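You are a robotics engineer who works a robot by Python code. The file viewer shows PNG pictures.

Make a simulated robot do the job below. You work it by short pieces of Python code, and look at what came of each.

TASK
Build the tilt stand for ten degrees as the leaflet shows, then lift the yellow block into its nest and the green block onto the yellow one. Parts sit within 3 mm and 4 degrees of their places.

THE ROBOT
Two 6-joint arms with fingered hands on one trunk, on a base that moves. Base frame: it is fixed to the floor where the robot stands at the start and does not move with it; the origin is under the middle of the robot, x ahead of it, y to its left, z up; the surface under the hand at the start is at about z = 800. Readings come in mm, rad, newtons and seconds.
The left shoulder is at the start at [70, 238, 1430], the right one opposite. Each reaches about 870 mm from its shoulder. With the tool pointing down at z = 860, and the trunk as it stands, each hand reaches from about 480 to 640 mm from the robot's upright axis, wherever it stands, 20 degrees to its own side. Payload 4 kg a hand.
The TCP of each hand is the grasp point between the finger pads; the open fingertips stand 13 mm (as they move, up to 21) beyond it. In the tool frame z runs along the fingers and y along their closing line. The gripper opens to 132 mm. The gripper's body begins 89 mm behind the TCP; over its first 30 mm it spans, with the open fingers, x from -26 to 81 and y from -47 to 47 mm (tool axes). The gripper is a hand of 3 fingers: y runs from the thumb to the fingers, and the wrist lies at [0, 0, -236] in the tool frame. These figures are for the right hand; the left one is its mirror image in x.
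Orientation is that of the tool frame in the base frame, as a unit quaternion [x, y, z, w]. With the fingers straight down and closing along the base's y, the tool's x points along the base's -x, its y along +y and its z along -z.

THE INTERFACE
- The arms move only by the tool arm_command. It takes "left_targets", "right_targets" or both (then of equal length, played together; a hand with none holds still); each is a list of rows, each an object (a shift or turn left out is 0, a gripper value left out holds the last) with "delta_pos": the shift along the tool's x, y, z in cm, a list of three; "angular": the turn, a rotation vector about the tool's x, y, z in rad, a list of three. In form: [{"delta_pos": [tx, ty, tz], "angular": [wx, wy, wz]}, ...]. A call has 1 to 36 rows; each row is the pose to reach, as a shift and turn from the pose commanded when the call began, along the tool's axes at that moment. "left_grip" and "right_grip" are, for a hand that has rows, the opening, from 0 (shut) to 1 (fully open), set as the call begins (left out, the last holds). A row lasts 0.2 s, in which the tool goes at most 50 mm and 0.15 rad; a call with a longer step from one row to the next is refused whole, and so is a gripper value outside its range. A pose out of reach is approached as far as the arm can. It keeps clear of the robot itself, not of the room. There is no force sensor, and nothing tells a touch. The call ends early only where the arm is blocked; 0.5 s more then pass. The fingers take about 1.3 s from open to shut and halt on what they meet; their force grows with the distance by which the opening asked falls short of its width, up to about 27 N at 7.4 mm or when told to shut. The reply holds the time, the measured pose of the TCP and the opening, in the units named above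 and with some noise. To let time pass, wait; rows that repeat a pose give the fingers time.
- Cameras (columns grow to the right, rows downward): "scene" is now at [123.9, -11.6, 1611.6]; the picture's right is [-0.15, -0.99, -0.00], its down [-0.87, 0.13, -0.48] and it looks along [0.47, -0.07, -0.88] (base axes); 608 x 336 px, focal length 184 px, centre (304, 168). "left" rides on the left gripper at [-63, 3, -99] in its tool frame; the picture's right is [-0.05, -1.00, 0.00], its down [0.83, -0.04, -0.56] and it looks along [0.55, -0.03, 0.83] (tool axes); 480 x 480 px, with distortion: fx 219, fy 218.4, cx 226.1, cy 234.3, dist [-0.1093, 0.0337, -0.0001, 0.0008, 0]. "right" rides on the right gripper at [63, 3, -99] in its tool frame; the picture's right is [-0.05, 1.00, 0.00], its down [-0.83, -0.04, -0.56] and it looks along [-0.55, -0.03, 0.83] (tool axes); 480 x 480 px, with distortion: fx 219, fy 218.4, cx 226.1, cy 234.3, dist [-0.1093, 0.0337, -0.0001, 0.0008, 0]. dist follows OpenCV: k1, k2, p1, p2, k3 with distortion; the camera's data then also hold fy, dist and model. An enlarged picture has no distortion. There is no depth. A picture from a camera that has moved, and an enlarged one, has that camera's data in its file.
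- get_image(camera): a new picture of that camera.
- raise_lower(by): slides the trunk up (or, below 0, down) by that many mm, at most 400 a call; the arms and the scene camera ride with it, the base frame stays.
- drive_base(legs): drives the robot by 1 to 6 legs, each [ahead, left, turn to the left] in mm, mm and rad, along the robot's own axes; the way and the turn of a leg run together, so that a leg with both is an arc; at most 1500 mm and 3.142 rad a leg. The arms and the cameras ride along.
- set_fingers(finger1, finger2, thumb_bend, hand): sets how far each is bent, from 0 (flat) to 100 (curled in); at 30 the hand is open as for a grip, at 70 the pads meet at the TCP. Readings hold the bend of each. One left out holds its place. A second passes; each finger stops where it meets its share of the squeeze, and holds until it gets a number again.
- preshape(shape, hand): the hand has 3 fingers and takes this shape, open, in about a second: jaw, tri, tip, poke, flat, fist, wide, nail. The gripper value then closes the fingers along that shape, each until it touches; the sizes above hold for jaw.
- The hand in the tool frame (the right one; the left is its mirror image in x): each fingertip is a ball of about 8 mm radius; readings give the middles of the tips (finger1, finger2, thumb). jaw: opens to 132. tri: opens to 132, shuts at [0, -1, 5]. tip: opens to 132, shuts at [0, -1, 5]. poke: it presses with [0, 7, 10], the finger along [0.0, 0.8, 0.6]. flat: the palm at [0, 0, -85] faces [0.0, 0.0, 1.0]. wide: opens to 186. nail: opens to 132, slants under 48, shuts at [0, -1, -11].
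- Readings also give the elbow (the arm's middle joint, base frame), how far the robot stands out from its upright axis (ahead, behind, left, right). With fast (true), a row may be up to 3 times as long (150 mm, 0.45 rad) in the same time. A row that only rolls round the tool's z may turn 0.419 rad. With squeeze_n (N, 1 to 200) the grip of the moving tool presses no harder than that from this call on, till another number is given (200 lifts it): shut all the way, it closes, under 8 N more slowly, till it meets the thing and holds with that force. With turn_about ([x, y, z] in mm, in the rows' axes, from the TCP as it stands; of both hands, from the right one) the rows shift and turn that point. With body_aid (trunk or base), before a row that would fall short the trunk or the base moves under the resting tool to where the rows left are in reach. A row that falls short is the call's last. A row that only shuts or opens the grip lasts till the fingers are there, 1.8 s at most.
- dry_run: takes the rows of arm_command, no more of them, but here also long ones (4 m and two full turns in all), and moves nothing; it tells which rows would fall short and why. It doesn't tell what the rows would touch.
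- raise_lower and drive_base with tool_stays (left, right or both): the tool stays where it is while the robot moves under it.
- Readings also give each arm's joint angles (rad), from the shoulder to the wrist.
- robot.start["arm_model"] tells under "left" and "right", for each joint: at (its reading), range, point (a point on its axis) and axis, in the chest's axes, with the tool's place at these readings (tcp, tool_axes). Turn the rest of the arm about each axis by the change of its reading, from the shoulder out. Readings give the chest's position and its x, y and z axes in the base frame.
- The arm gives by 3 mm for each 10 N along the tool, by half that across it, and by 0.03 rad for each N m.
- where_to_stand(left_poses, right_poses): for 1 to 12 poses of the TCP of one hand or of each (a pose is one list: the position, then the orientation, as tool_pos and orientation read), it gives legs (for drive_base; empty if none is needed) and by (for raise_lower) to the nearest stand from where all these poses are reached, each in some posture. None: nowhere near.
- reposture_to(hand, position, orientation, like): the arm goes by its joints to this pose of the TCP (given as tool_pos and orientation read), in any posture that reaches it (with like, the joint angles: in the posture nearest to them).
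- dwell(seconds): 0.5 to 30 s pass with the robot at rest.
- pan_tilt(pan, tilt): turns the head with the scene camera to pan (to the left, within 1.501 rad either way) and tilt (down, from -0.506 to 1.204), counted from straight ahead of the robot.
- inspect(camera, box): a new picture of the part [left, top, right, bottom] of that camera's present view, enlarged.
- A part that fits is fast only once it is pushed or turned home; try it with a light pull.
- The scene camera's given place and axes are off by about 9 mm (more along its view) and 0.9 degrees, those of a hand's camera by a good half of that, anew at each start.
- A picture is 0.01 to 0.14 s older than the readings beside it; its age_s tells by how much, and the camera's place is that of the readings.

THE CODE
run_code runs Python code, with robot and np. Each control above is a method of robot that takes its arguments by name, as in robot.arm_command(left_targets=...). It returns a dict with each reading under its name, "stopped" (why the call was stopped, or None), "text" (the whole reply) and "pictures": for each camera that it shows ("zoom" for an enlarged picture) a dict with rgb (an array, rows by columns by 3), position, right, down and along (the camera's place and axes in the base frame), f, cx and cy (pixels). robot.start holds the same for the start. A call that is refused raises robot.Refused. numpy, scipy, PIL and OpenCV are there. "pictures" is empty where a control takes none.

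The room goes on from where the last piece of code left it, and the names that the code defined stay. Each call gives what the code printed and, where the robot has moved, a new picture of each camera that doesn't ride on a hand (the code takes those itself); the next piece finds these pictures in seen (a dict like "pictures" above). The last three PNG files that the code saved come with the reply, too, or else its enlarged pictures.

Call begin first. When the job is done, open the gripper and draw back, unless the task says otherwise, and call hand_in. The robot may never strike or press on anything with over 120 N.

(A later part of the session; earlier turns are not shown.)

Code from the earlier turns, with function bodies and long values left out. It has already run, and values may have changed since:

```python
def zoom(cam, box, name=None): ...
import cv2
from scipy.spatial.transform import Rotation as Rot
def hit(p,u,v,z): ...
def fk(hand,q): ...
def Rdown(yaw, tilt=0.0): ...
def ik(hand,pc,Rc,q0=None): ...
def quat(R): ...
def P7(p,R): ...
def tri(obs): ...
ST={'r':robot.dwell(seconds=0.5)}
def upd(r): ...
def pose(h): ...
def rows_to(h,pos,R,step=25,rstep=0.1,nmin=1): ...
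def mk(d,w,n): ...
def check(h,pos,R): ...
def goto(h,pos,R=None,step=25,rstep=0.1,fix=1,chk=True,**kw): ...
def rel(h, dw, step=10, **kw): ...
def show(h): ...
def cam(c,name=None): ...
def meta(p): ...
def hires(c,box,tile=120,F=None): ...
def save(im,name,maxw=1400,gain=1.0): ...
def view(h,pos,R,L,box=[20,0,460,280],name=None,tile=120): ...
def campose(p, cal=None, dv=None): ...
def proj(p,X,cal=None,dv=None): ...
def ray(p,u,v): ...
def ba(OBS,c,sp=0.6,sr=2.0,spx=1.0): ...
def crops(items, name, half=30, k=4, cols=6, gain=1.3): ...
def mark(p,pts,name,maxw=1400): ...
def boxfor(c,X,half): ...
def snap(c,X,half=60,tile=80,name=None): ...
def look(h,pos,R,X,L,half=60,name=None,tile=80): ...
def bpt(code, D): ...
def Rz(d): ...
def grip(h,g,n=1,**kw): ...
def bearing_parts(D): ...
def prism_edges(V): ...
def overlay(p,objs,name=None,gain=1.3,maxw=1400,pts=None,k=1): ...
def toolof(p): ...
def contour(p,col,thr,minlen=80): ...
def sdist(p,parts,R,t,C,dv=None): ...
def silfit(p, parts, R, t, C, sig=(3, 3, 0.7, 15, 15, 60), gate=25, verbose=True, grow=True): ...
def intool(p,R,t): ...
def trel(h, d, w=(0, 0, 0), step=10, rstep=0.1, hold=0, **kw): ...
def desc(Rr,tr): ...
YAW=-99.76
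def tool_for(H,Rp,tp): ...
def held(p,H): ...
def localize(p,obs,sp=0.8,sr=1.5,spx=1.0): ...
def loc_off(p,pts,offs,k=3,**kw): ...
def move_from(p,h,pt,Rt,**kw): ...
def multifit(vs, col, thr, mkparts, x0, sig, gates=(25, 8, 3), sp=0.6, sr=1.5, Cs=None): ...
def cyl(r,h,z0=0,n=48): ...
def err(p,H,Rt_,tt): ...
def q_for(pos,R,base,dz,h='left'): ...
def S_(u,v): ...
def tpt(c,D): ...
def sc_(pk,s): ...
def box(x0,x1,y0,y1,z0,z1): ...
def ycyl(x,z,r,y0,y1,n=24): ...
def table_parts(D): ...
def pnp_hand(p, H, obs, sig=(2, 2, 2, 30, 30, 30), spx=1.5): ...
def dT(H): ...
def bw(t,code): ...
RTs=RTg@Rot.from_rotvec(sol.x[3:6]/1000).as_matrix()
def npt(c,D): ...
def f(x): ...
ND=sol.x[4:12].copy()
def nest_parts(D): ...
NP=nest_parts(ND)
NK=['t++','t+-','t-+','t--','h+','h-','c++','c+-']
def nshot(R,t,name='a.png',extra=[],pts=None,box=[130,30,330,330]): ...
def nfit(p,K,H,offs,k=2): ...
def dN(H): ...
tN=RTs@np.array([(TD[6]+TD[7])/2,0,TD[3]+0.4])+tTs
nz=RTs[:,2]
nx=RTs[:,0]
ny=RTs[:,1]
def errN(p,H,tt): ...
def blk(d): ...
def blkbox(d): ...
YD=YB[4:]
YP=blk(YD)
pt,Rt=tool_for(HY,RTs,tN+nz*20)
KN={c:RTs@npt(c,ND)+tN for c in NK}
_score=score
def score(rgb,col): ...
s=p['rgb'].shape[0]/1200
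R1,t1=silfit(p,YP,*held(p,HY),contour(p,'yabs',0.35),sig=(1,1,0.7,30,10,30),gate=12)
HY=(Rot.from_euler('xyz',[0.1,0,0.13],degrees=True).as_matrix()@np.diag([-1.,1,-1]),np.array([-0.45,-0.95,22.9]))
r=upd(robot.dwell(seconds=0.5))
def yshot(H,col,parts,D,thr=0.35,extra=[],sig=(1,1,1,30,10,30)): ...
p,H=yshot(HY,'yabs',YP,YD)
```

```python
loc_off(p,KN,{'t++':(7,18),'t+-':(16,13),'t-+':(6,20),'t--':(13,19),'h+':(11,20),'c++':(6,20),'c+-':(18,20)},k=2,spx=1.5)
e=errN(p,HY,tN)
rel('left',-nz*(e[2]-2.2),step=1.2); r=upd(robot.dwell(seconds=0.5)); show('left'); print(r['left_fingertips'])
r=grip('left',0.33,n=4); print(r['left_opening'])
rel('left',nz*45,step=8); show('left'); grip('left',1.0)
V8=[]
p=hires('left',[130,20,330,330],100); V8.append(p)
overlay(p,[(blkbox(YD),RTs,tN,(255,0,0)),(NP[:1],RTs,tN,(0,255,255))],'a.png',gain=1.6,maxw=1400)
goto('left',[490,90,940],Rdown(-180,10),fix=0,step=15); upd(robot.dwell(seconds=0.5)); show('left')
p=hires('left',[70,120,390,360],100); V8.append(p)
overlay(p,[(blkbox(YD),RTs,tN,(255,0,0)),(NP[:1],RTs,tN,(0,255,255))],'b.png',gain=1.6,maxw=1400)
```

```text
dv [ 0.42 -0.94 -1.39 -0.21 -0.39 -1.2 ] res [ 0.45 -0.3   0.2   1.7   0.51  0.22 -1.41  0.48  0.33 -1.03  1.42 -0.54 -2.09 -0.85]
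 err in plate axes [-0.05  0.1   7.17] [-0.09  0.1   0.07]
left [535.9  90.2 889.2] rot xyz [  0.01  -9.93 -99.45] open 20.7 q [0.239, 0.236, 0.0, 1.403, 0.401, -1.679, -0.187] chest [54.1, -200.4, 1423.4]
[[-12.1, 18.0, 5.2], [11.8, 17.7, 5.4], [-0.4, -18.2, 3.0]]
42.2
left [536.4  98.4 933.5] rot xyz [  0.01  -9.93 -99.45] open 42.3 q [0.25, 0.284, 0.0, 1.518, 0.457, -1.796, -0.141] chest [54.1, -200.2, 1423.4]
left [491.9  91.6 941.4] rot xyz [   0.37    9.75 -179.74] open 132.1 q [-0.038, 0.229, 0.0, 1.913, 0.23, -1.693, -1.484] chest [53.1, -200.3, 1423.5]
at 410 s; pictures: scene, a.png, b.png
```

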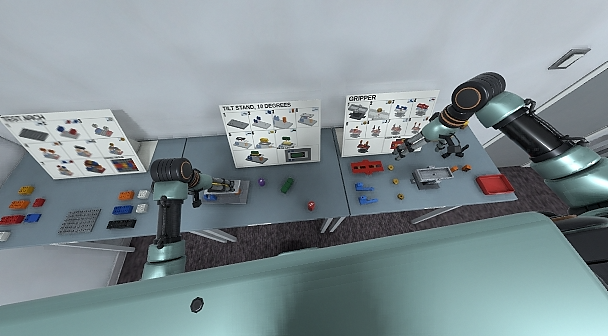

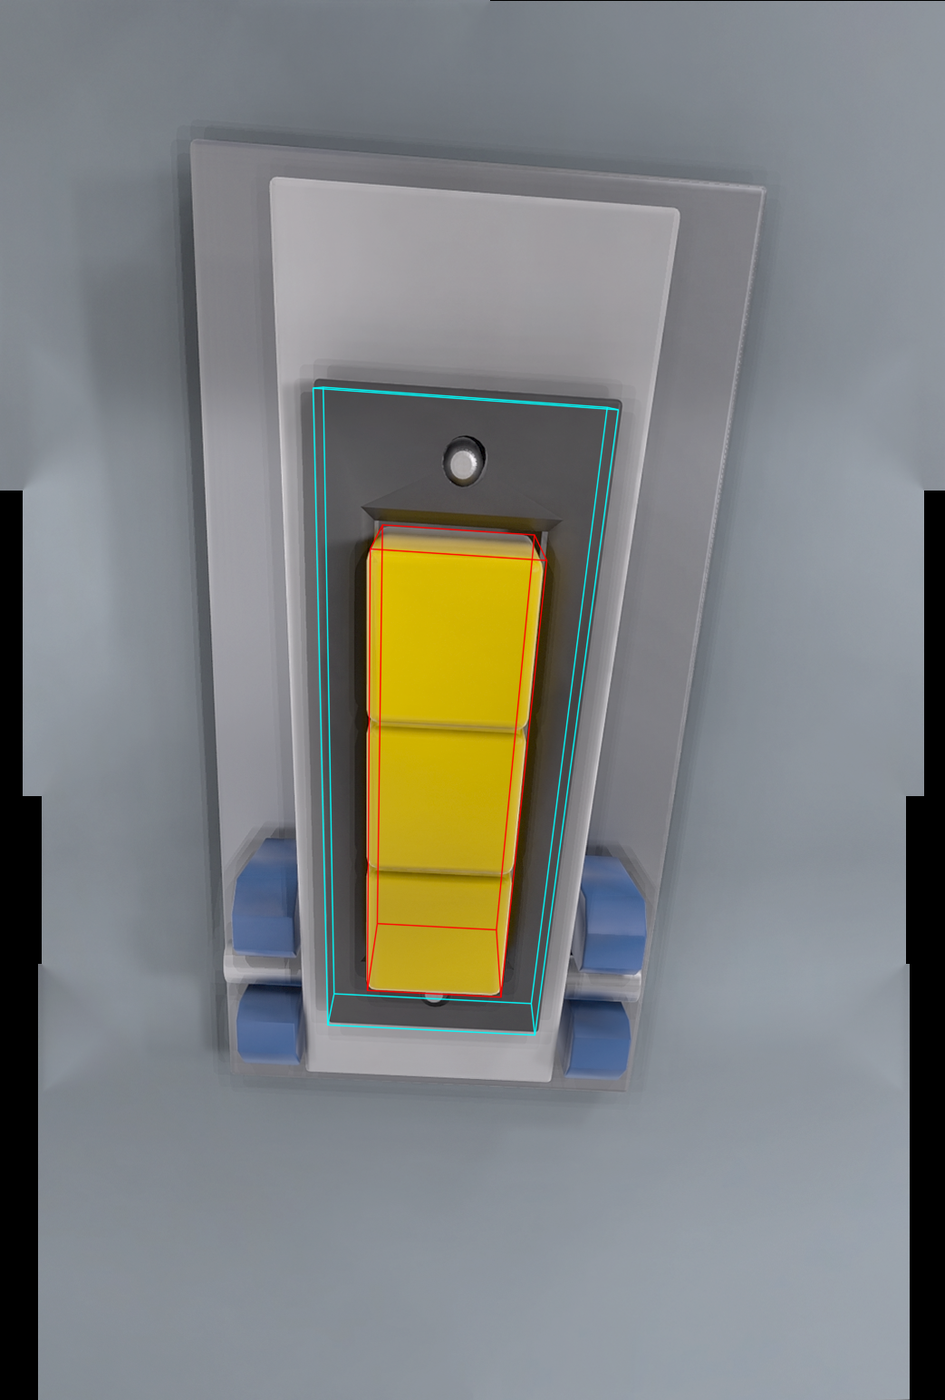

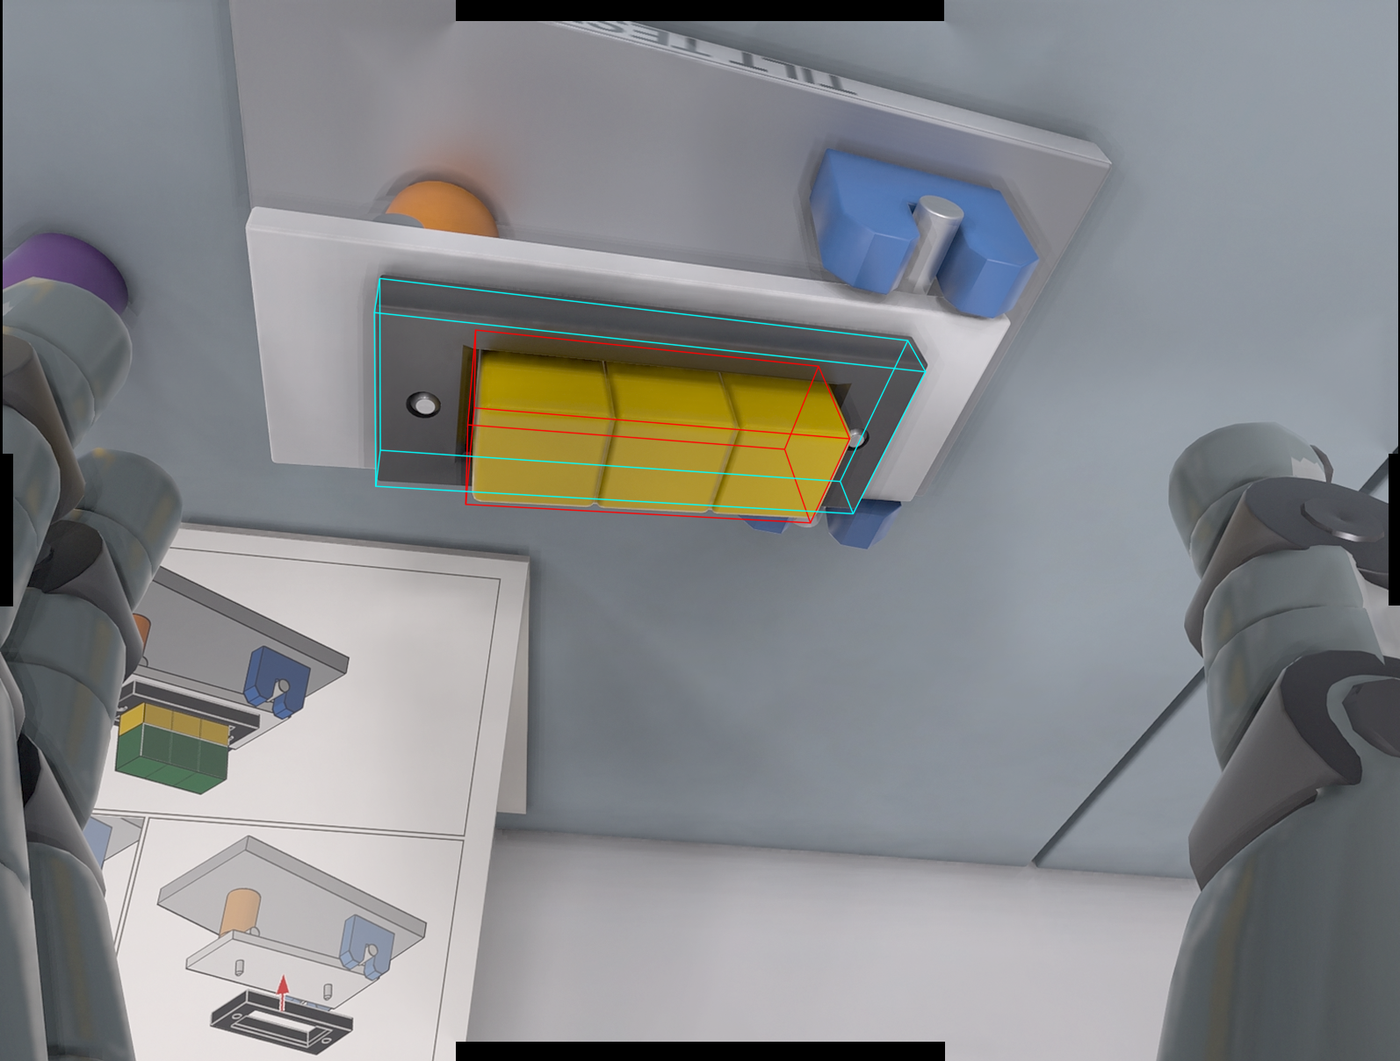

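```python
goto('left',[505,70,960],Rdown(-170),fix=0,step=15)
upd(robot.drive_base(legs=[[-15,-255,0]])); print(ST['r']['robot x, y, heading']); show('left')
V9=[]; XG=[514,-197,813]
look('left',[490,-190,915],Rdown(-190),XG,V9,half=100,tile=100,name='a.png')
look('left',[510,-190,915],Rdown(-110),XG,V9,half=100,tile=100,name='b.png')
print([v['rgb'].shape for v in V9])
```

```text
[33.9, -452.6, -0.013]
left [ 489.  -187.7  959.3] rot xyz [  -0.11    0.01 -170.71] open 132.1 q [0.14, 0.113, 0.0, 1.794, 0.119, -1.93, -1.374] chest [36.5, -453.6, 1424.0]
left [ 490.  -189.5  916.2] rot xyz [  0.14  -0.33 170.02] open 132.1 q [0.12, 0.096, 0.0, 1.677, 0.101, -1.799, -1.724] chest [36.4, -454.2, 1424.0]
left [ 509.3 -190.7  913.5] rot xyz [   0.45    0.24 -110.11] open 132.1 q [0.171, 0.086, 0.0, 1.611, 0.087, -1.77, -0.339] chest [36.6, -454.3, 1424.0]
[(976, 990, 3), (994, 1016, 3)]
at 419 s; pictures: scene, a.png, b.png
```

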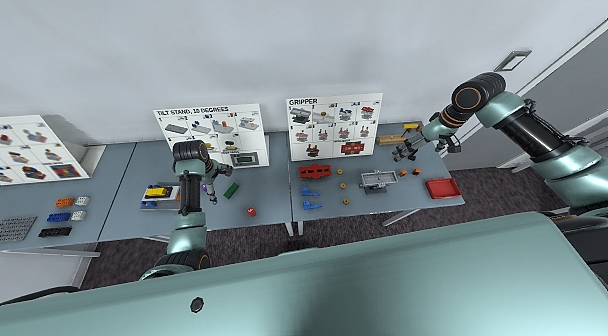

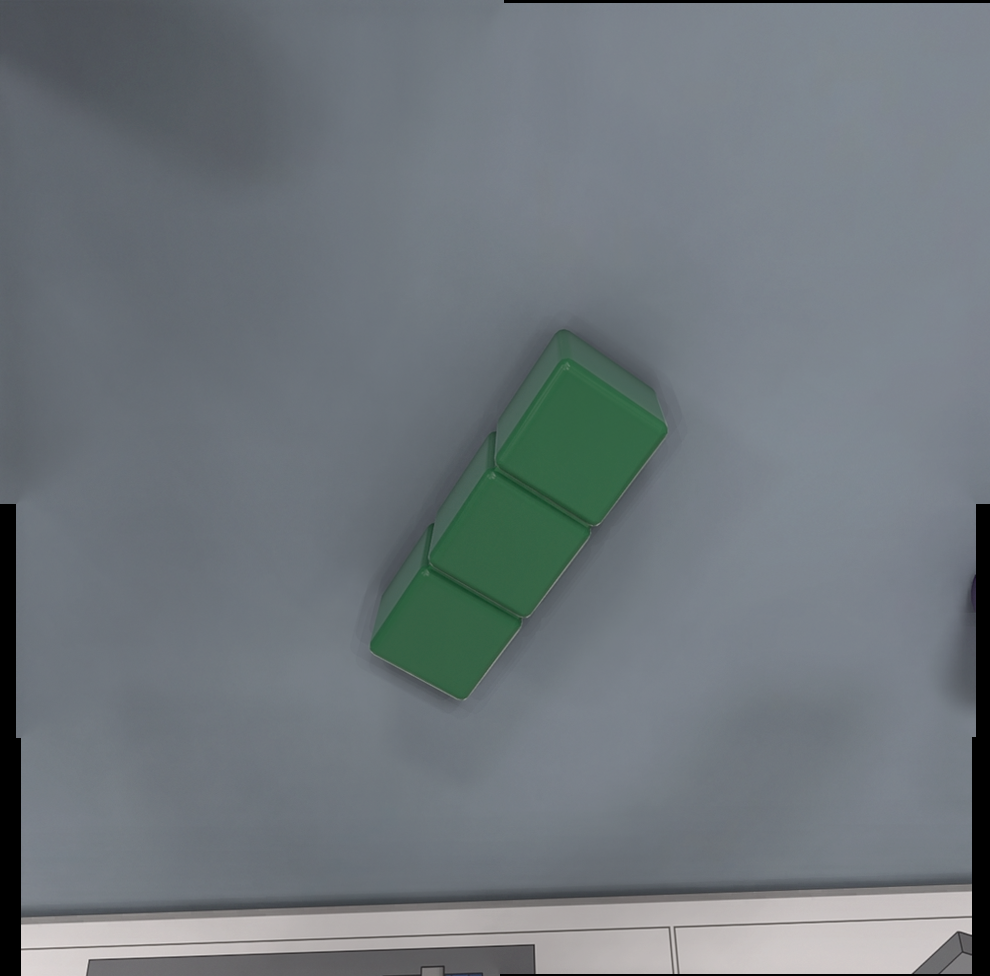

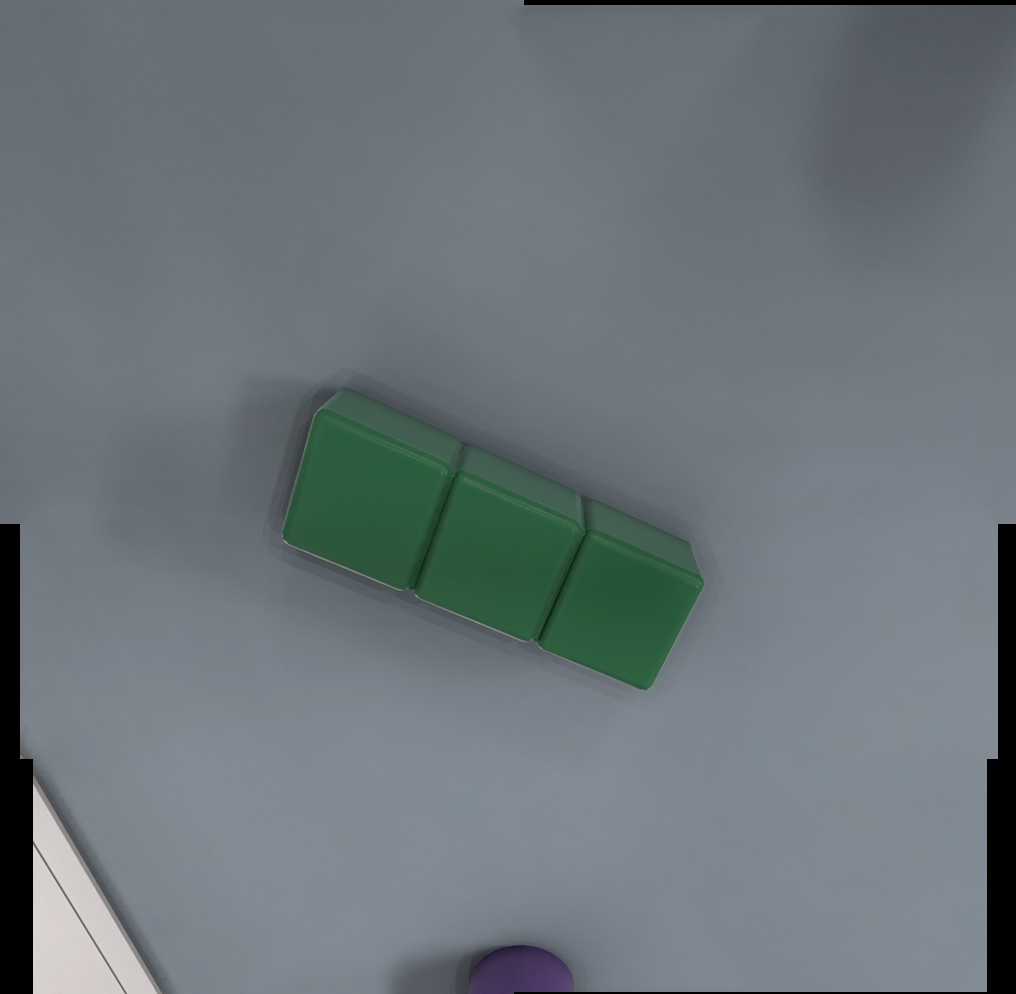

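```python
a=tri([(V9[0],416,676),(V9[1],298,475)]); b=tri([(V9[0],615,395),(V9[1],678,635)]); print(a,b)
c=(a[0]+b[0])/2; yw=np.degrees(np.arctan2(*(a[0]-b[0])[1::-1]))
GB=multifit(V9,'gabs',0.22,blk,[c[0],c[1],800.7,yw,75,25,25],[5,5,0.5,5,1.0,0.5,0.5])
GD=GB[4:]; GP=blk(GD); RG0=Rz(GB[3])
Rg=Rdown(GB[3]); grip('left',0.36)
gp=GB[:3]+[0,0,15+4.7]+Rg[:,1]*0.5
goto('left',[gp[0],gp[1],905],Rg,fix=0,step=15); goto('left',gp+[0,0,26],Rg,fix=0,step=12); upd(robot.dwell(seconds=0.5)); show('left')
p=hires('left',[140,70,320,310],100)
R1,t1=silfit(p,GP,RG0,GB[:3],contour(p,'gabs',0.22),sig=(3,3,0.7,2,2,30)); dN(intool(p,R1,t1))
overlay(p,[(blkbox(GD),R1,t1,(255,0,0))],'a.png')
```

```text
(array([ 545.55, -219.02,  826.28]), [0.13, 0.13]) (array([ 489.03, -172.33,  828.04]), [0.33, 0.33])
[ 518.23 -195.09  800.74  -40.31   74.72   24.53   24.76] +- [0.51 0.48 0.48 0.11 0.28 0.15 0.36] 
 [[-0.45  0.23  0.29  0.25  0.23  0.42]
 [ 0.43 -0.24 -0.35 -0.54 -0.39 -0.51]] [(411, 419), (494, 513)] 16.1
left [ 517.8 -195.4  846.8] rot xyz [  0.11   0.04 -40.24] open 48.0 q [0.201, 0.058, 0.0, 1.361, 0.056, -1.56, 0.866] chest [36.6, -454.2, 1424.0]
 fit [ 0.88  0.7  -1.98  0.19 -1.38  0.47  1.91] +- [0.09 0.05 0.23 1.9  1.92 0.94 0.3 ] n 730 / 738 rms 0.74
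[-0.49  0.63 46.66] [ 0.11 -0.1   0.1 ]
at 426 s; pictures: scene, a.png
```

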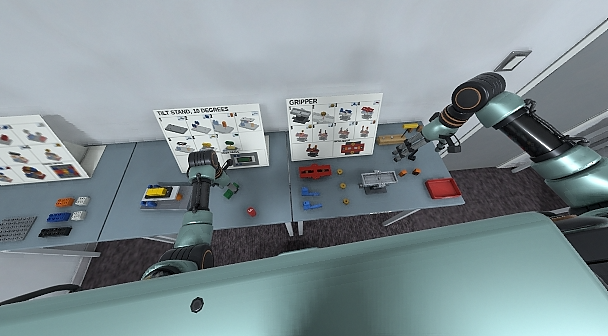

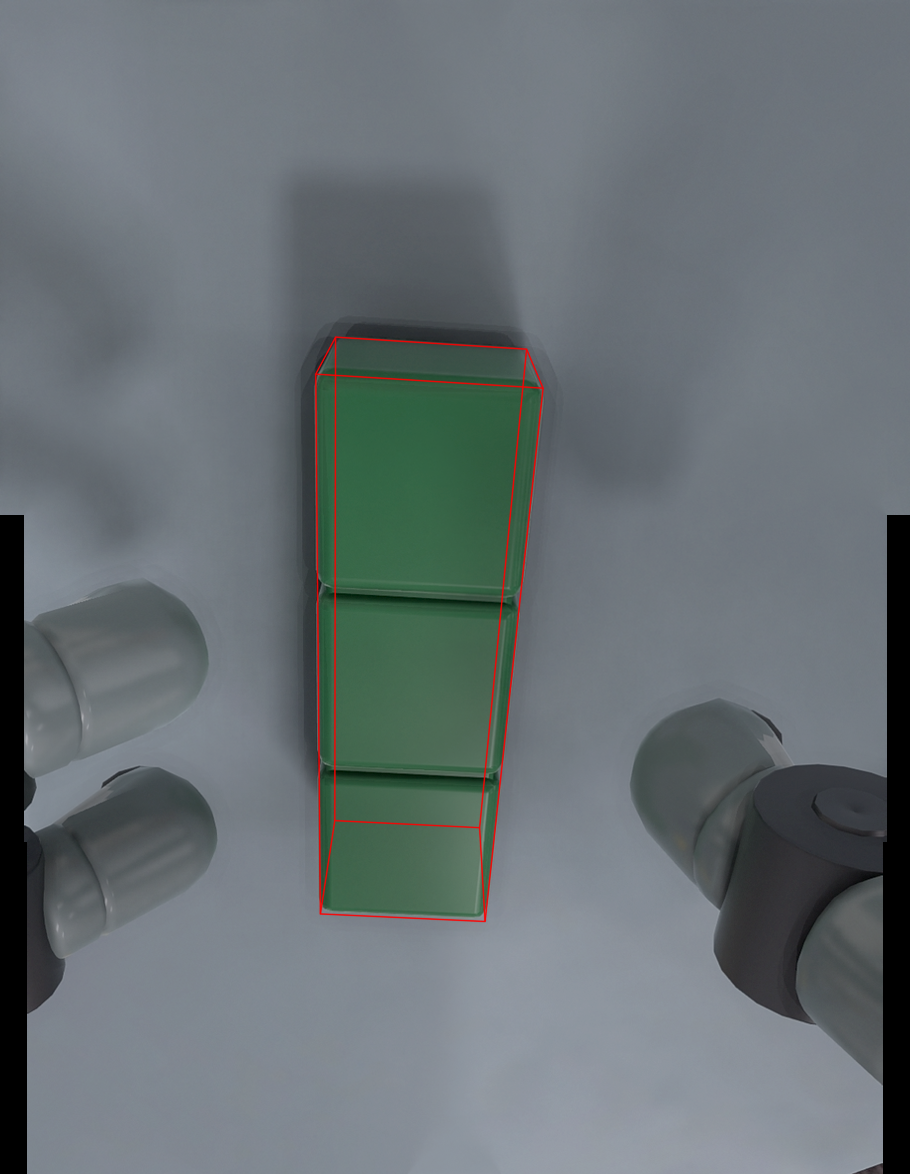

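```python
gp=t1+[0,0,15+4.7+0.6]+Rg[:,1]*0.5
move_from(p,'left',gp,R1@np.diag([-1.,1,-1]),step=5,hold=1); upd(robot.dwell(seconds=0.5)); show('left')
r=grip('left',0.0,squeeze_n=12); r=upd(robot.dwell(seconds=0.7)); print(r['left_opening'],r['left_fingertips']); show('left')
trel('left',[0,0,-12],step=3); r=upd(robot.dwell(seconds=1.5)); print(r['left_opening'],r['left_fingertips']); show('left')
HG=(np.diag([-1.,1,-1]),np.array([-0.3,-0.5,19.7]))
p=hires('left',[140,90,320,330],100)
R1,t1=silfit(p,GP,*held(p,HG),contour(p,'gabs',0.22),sig=(2,3,1,40,10,30),gate=30); HG=intool(p,R1,t1); dN(HG)
overlay(p,[(blkbox(GD),R1,t1,(255,0,0))],'a.png')
```

```text
move [-0.48  1.17 26.36] [ 0.11 -0.1   0.1 ]
left [ 520.7 -195.7  820.1] rot xyz [  0.11   0.04 -40.24] open 48.0 q [0.223, 0.052, 0.0, 1.248, 0.052, -1.468, 0.862] chest [36.7, -454.2, 1424.0]
22.4 [[-11.7, 19.4, 5.7], [11.5, 19.9, 5.4], [-0.2, -16.7, 4.3]]
left [ 520.6 -195.6  820.1] rot xyz [  0.11   0.04 -40.24] open 22.4 q [0.223, 0.052, 0.0, 1.248, 0.052, -1.468, 0.862] chest [36.7, -454.2, 1424.0]
22.4 [[-11.7, 19.4, 5.7], [11.5, 19.9, 5.4], [-0.2, -16.7, 4.3]]
left [ 519.5 -194.8  831. ] rot xyz [  0.11   0.04 -40.24] open 22.4 q [0.215, 0.056, 0.0, 1.297, 0.054, -1.51, 0.864] chest [36.7, -454.2, 1424.0]
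 fit [ -1.06   1.14   1.19 -22.71 -15.14 -16.47   1.18] +- [0.13 0.09 0.25 4.16 3.81 0.79 0.44] n 807 / 1015 rms 0.95
[ 0.76  0.64 18.51] [ 1.29 -0.88  0.93]
at 433 s; pictures: scene, a.png
```

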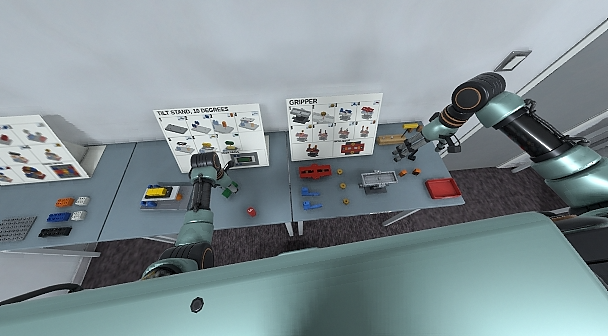

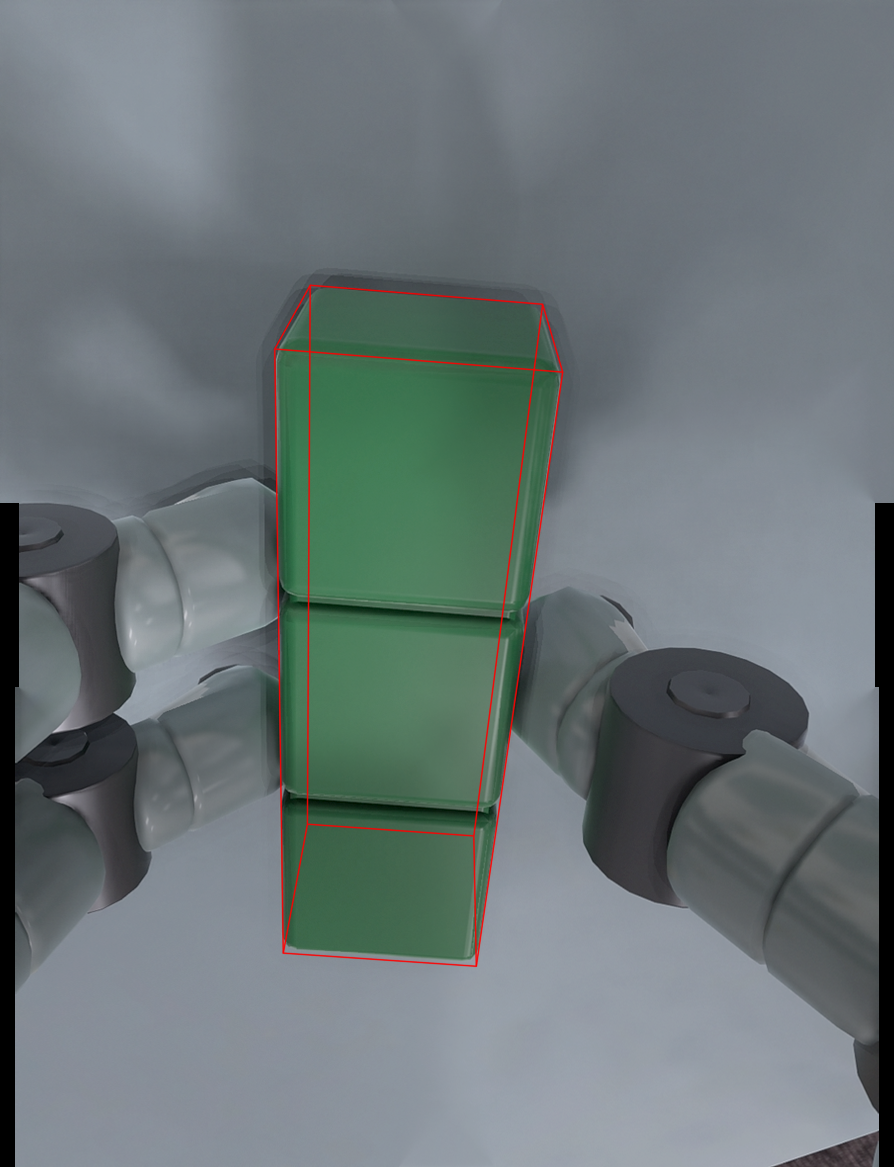

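```python
HG=(Rot.from_euler('xyz',[1.0,0,0.93],degrees=True).as_matrix()@np.diag([-1.,1,-1]),np.array([0.9,0.64,19.1]))
trel('left',[0,0,-120],step=15); show('left')
goto('left',[505,-185,955],Rdown(YAW),fix=0,step=15,rstep=0.08); show('left')
upd(robot.drive_base(legs=[[12,255,0.012]])); print(ST['r']['robot x, y, heading']); show('left')
tG=tN+nz*25
pt,Rt=tool_for(HG,RTs,tG+nz*9); print(pt,Rot.from_matrix(Rt@Rdown(0).T).as_euler('xyz',degrees=True))
goto('left',pt+[0,0,22],Rt,fix=0,step=10,rstep=0.05); goto('left',pt,Rt,fix=0,step=6); upd(robot.dwell(seconds=0.5)); show('left')
p,H=yshot(HG,'gabs',GP,GD,thr=0.22,extra=[(blkbox(YD),RTs,tN,(0,0,255))]); errN(p,HG,tG)
```

```text
left [ 520.6 -194.2  952.3] rot xyz [  0.11   0.04 -40.24] open 22.1 q [0.229, 0.08, 0.0, 1.662, 0.082, -1.885, 0.887] chest [36.7, -454.2, 1424.0]
left [ 502.5 -184.9  956. ] rot xyz [ -0.15  -0.18 -99.98] open 22.1 q [0.182, 0.115, 0.0, 1.728, 0.122, -1.909, -0.147] chest [36.6, -453.8, 1424.0]
[46.4, -201.1, 0.008]
left [511.1  70.7 955.2] rot xyz [ -0.09   0.07 -99.08] open 22.4 q [0.182, 0.115, 0.0, 1.728, 0.124, -1.908, -0.145] chest [48.5, -204.8, 1423.5]
[534.89  93.64 915.99] [  0.82 -10.06 -98.7 ]
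left [536.   94.2 916. ] rot xyz [  0.85 -10.11 -98.62] open 22.5 q [0.25, 0.253, 0.0, 1.468, 0.429, -1.737, -0.154] chest [50.2, -200.3, 1423.5]
 fit [  0.65  -0.2    1.25   8.12 -20.57  -0.75  -0.  ] +- [0.15 0.08 0.25 3.78 3.63 0.76 0.45] n 726 / 1190 rms 1.13
[ 0.25  0.45 17.85] [ 0.53 -1.18  0.96]
 err in plate axes [-1.18  0.95  8.28] [-0.13 -0.26 -0.01]
at 444 s; pictures: scene, a.png, b.png
```

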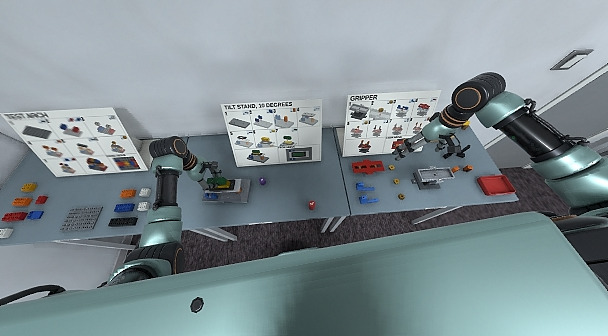

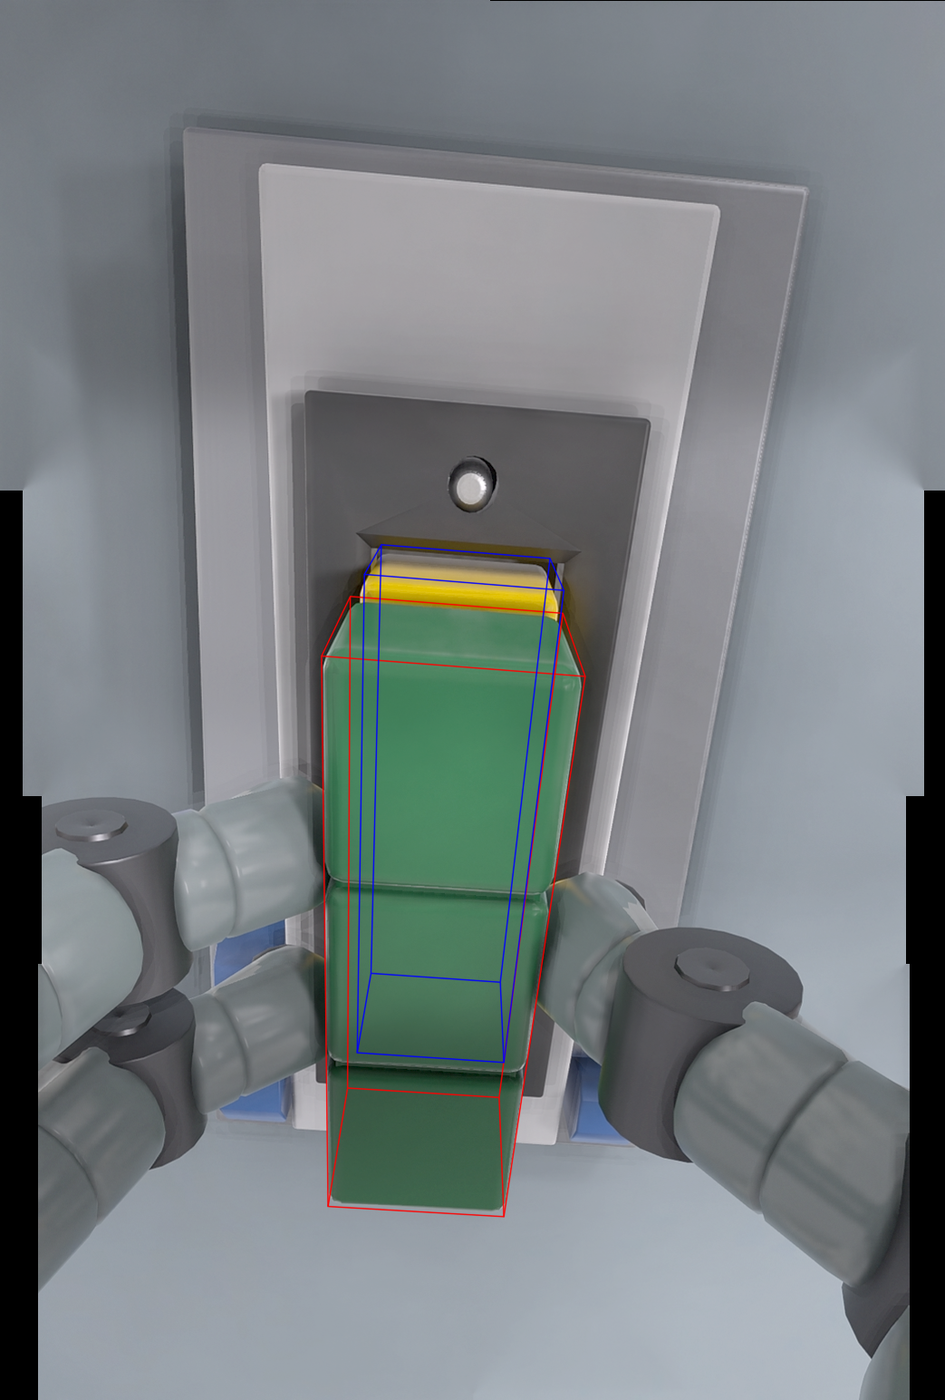

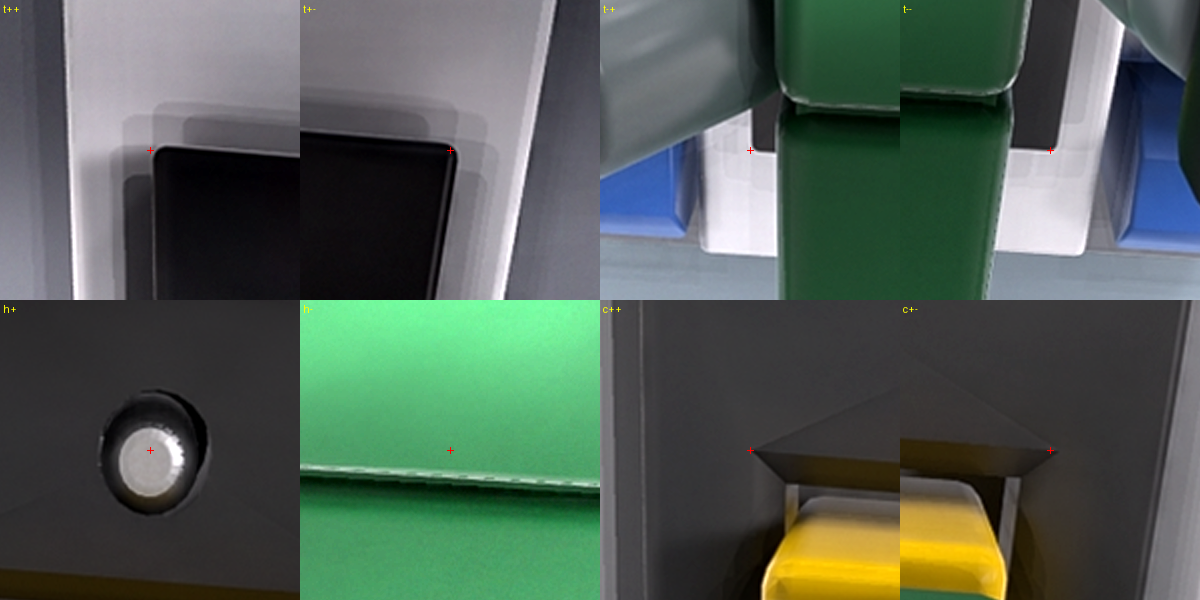

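```python
HG=(Rot.from_euler('xyz',[0.6,-0.3,0.95],degrees=True).as_matrix()@np.diag([-1.,1,-1]),np.array([0.6,0.47,18.6]))
loc_off(p,KN,{'t++':(2,-2),'t+-':(8,-4),'t-+':(2,0),'t--':(6,0),'h+':(4,3),'c++':(0,1),'c+-':(7,2)},k=2,spx=1.5)
tG=tN+nz*25+0.25*ny-0.2*nx
errN(p,HG,tG)
move_from(p,'left',*tool_for(HG,RTs,tG+nz*2.2),step=2,hold=1); upd(robot.dwell(seconds=0.5)); show('left')
p,H=yshot(HG,'gabs',GP,GD,thr=0.22,extra=[]); errN(p,HG,tG)
save(snap('left',tG+nx*37,30,60),'c.png',gain=1.4)
```

```text
dv [ 0.21 -0.11 -0.39  0.59 -0.3  -0.43] res [ 0.64  0.5  -1.15  1.4   0.45  0.99 -1.12  0.94  0.17 -1.77  1.76 -0.55 -1.03 -1.11]
 err in plate axes [-0.75  0.8   8.42] [ 0.28 -0.52 -0.06]
 move [-0.88 -0.81  6.22] [ 0.27  0.53 -0.05]
left [534.3  93.1 909.3] rot xyz [  0.75  -9.71 -98.77] open 22.5 q [0.244, 0.241, 0.0, 1.459, 0.407, -1.723, -0.159] chest [50.2, -200.4, 1423.5]
 fit [  0.41   0.     0.84   2.24 -15.31   0.01   0.03] +- [0.15 0.08 0.25 3.78 3.62 0.76 0.45] n 722 / 1168 rms 1.11
[ 0.2   0.48 17.76] [ 0.47 -1.18  0.94]
 err in plate axes [ 0.67 -1.08  2.62] [ 0.3  -0.05  0.09]
at 446 s; pictures: scene, a.png, b.png, c.png
```

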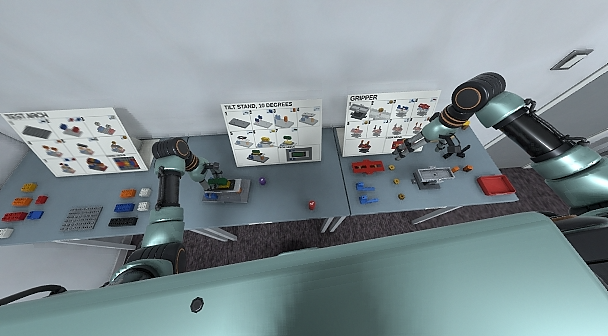

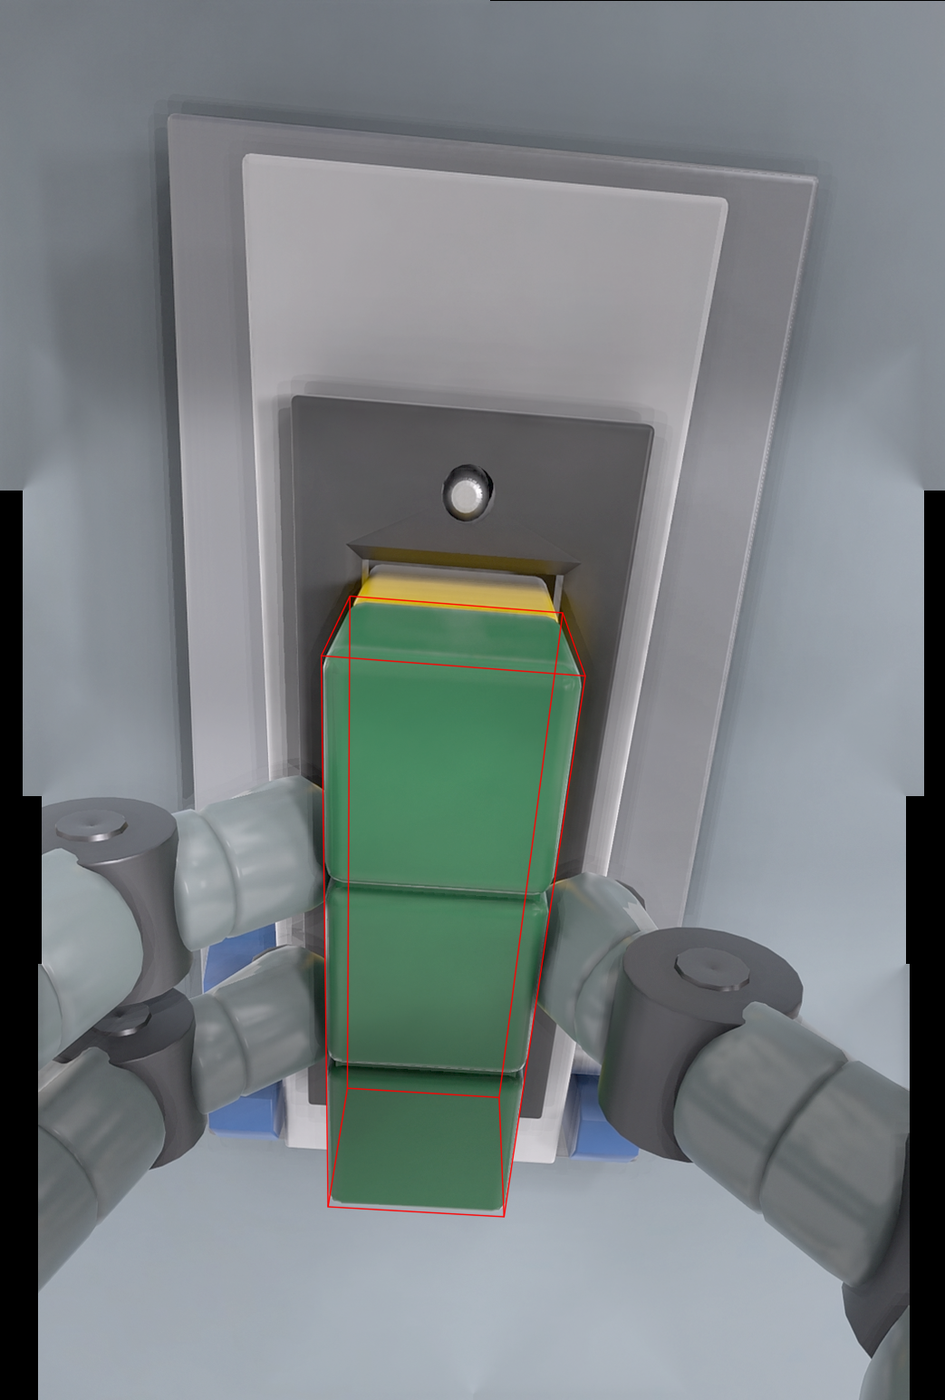

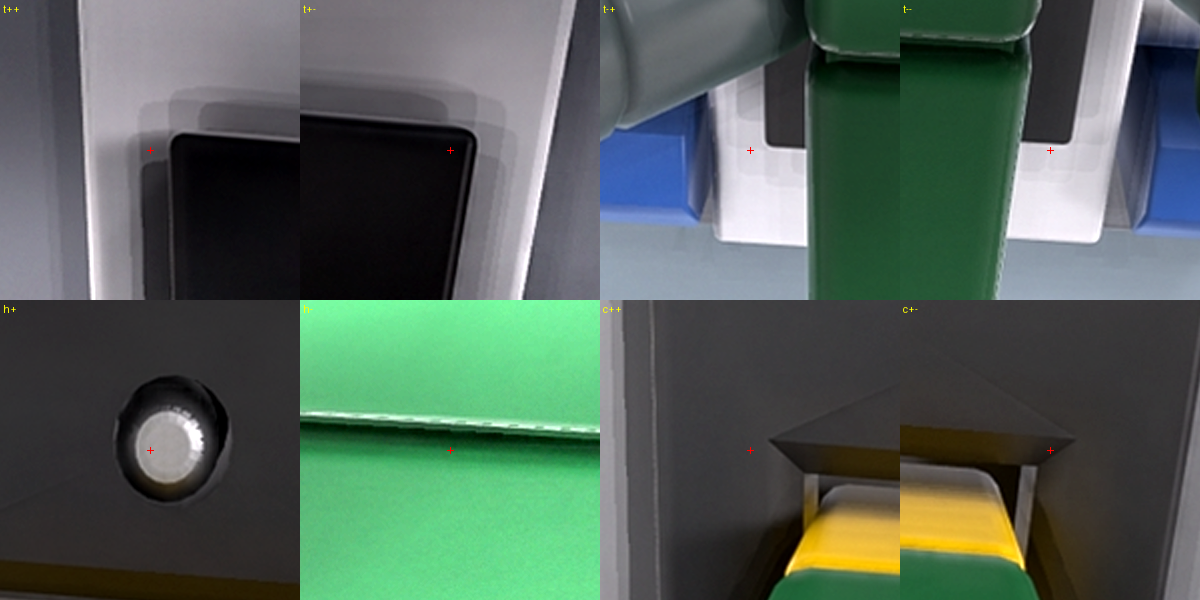

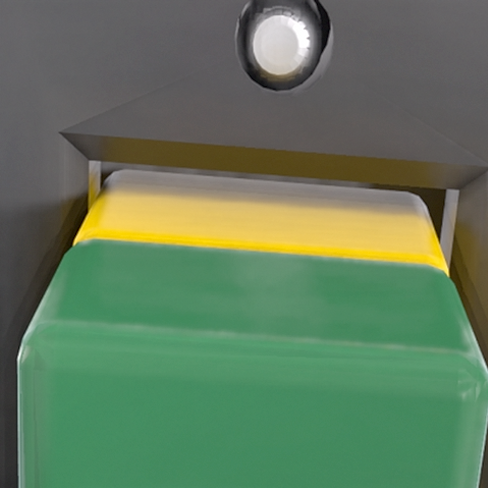

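```python
loc_off(p,KN,{'t++':(19,-15),'t+-':(27,-19),'t-+':(16,-4),'t--':(21,-5),'h+':(22,-11),'c++':(18,-10),'c+-':(26,-10)},k=2,spx=1.5)
e=errN(p,HG,tG)
rel('left',-nz*(e[2]+0.8)-e[0]*nx-e[1]*ny,step=0.8); r=upd(robot.dwell(seconds=0.5)); show('left'); print(r['left_fingertips'])
p,H=yshot(HG,'gabs',GP,GD,thr=0.22,extra=[]); errN(p,HG,tG)
save(snap('left',tG+nx*37,30,60),'c.png',gain=1.4)
```

```text
dv [ 1.23  0.41 -0.57  0.67 -0.87 -1.5 ] res [ 0.83  0.2  -0.37  1.78 -0.19  0.53 -1.68  0.89  0.29 -1.1   1.17 -0.81 -1.18 -1.06]
 err in plate axes [-0.13  0.22  2.21] [ 0.33 -0.01 -0.  ]
left [535.8  91.2 907.2] rot xyz [  0.75  -9.71 -98.77] open 22.5 q [0.246, 0.236, 0.0, 1.452, 0.401, -1.716, -0.161] chest [49.7, -200.4, 1423.6]
[[-11.7, 19.4, 5.7], [12.4, 19.1, 3.8], [0.3, -17.9, 3.8]]
 fit [  0.41  -0.14   1.01  -3.9  -20.87  -0.57   0.24] +- [0.15 0.08 0.25 3.75 3.58 0.76 0.45] n 717 / 1104 rms 1.16
[ 0.2   0.34 17.59] [ 0.82 -1.5   0.97]
 err in plate axes [0.13 1.1  0.45] [ 0.36  0.05 -0.01]
at 447 s; pictures: scene, a.png, b.png, c.png
```

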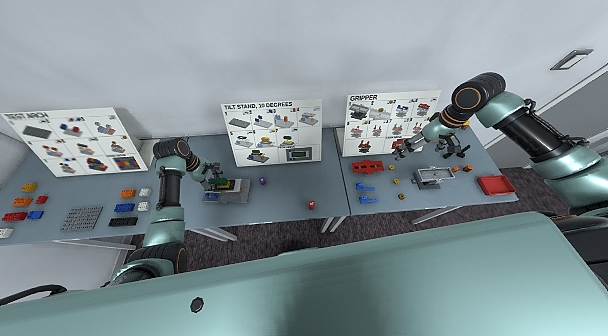

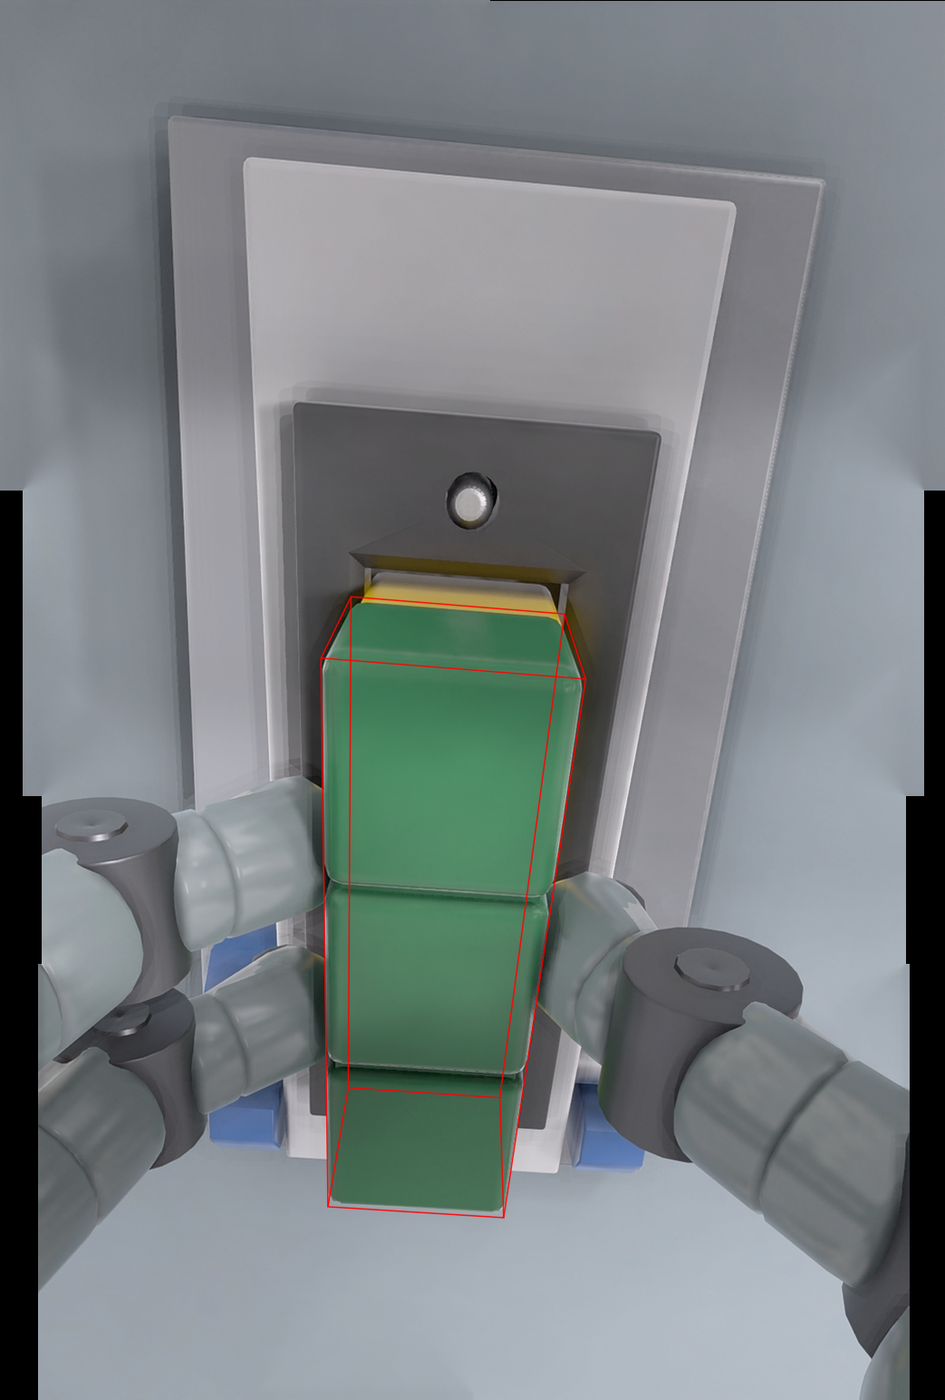

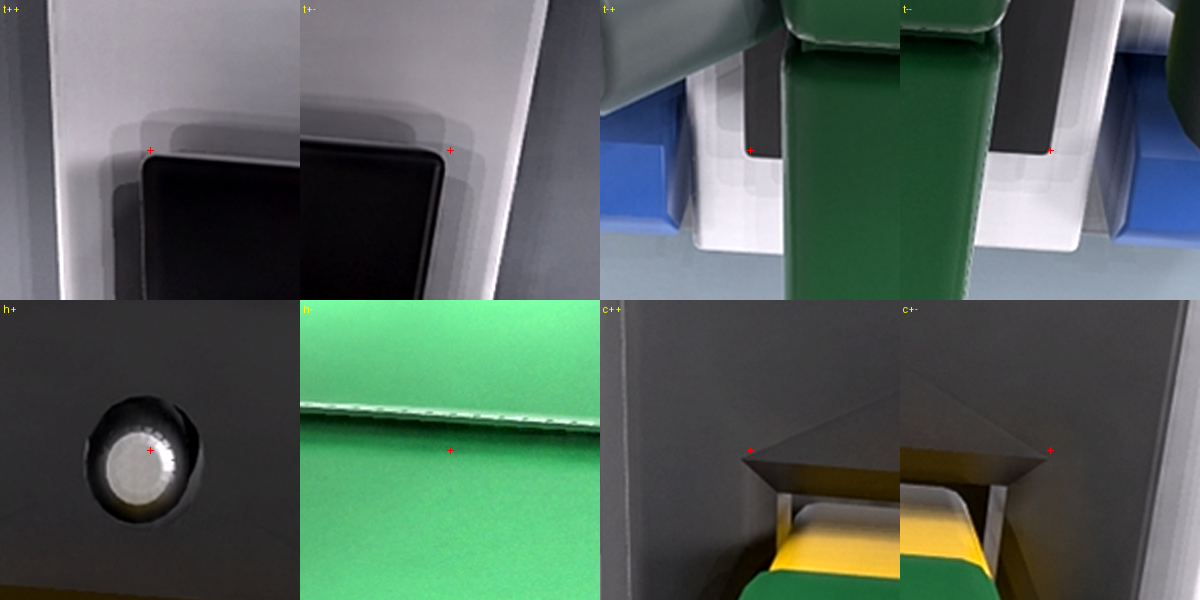

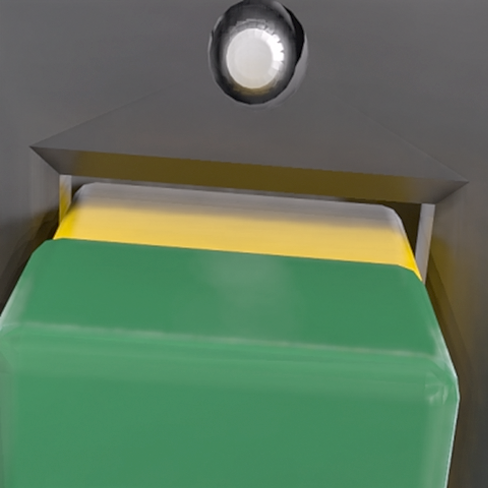

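```python
r=grip('left',0.36,n=5); print(r['left_opening'])
rel('left',nz*45,step=7); show('left'); grip('left',1.0)
goto('left',[537,92,965],Rdown(YAW,-8),fix=0,step=10); upd(robot.dwell(seconds=1))
VF=[]
ALL=[(blkbox(GD),RTs,tN+nz*25,(255,0,0)),(blkbox(YD),RTs,tN,(0,0,255))]
p=hires('left',[110,20,350,330],100); VF.append(p); overlay(p,ALL,'a.png',gain=1.5,maxw=1300)
goto('left',[470,90,965],Rdown(-185,5),fix=0,step=15)
goto('left',[450,95,915],Rdown(-189,35),fix=0,step=12); upd(robot.dwell(seconds=0.5)); show('left')
p=hires('left',[50,60,410,340],100); VF.append(p); save(p.copy()['rgb'][::-1,::-1],'b.png',gain=1.5)
overlay(p,ALL,'c.png',gain=1.5); print(p['rgb'].shape)
```

```text
47.1
left [537.5  98.4 951.6] rot xyz [  0.75  -9.71 -98.77] open 47.1 q [0.262, 0.283, 0.0, 1.56, 0.457, -1.831, -0.115] chest [50.2, -200.3, 1423.5]
left [450.2  94.3 915.8] rot xyz [ -0.08  35.05 170.59] open 131.9 q [-0.483, 0.393, 0.0, 2.051, 0.339, -0.923, -1.557] chest [48.8, -198.6, 1424.2]
(1424, 1817, 3)
at 460 s; pictures: scene, a.png, b.png, c.png
```

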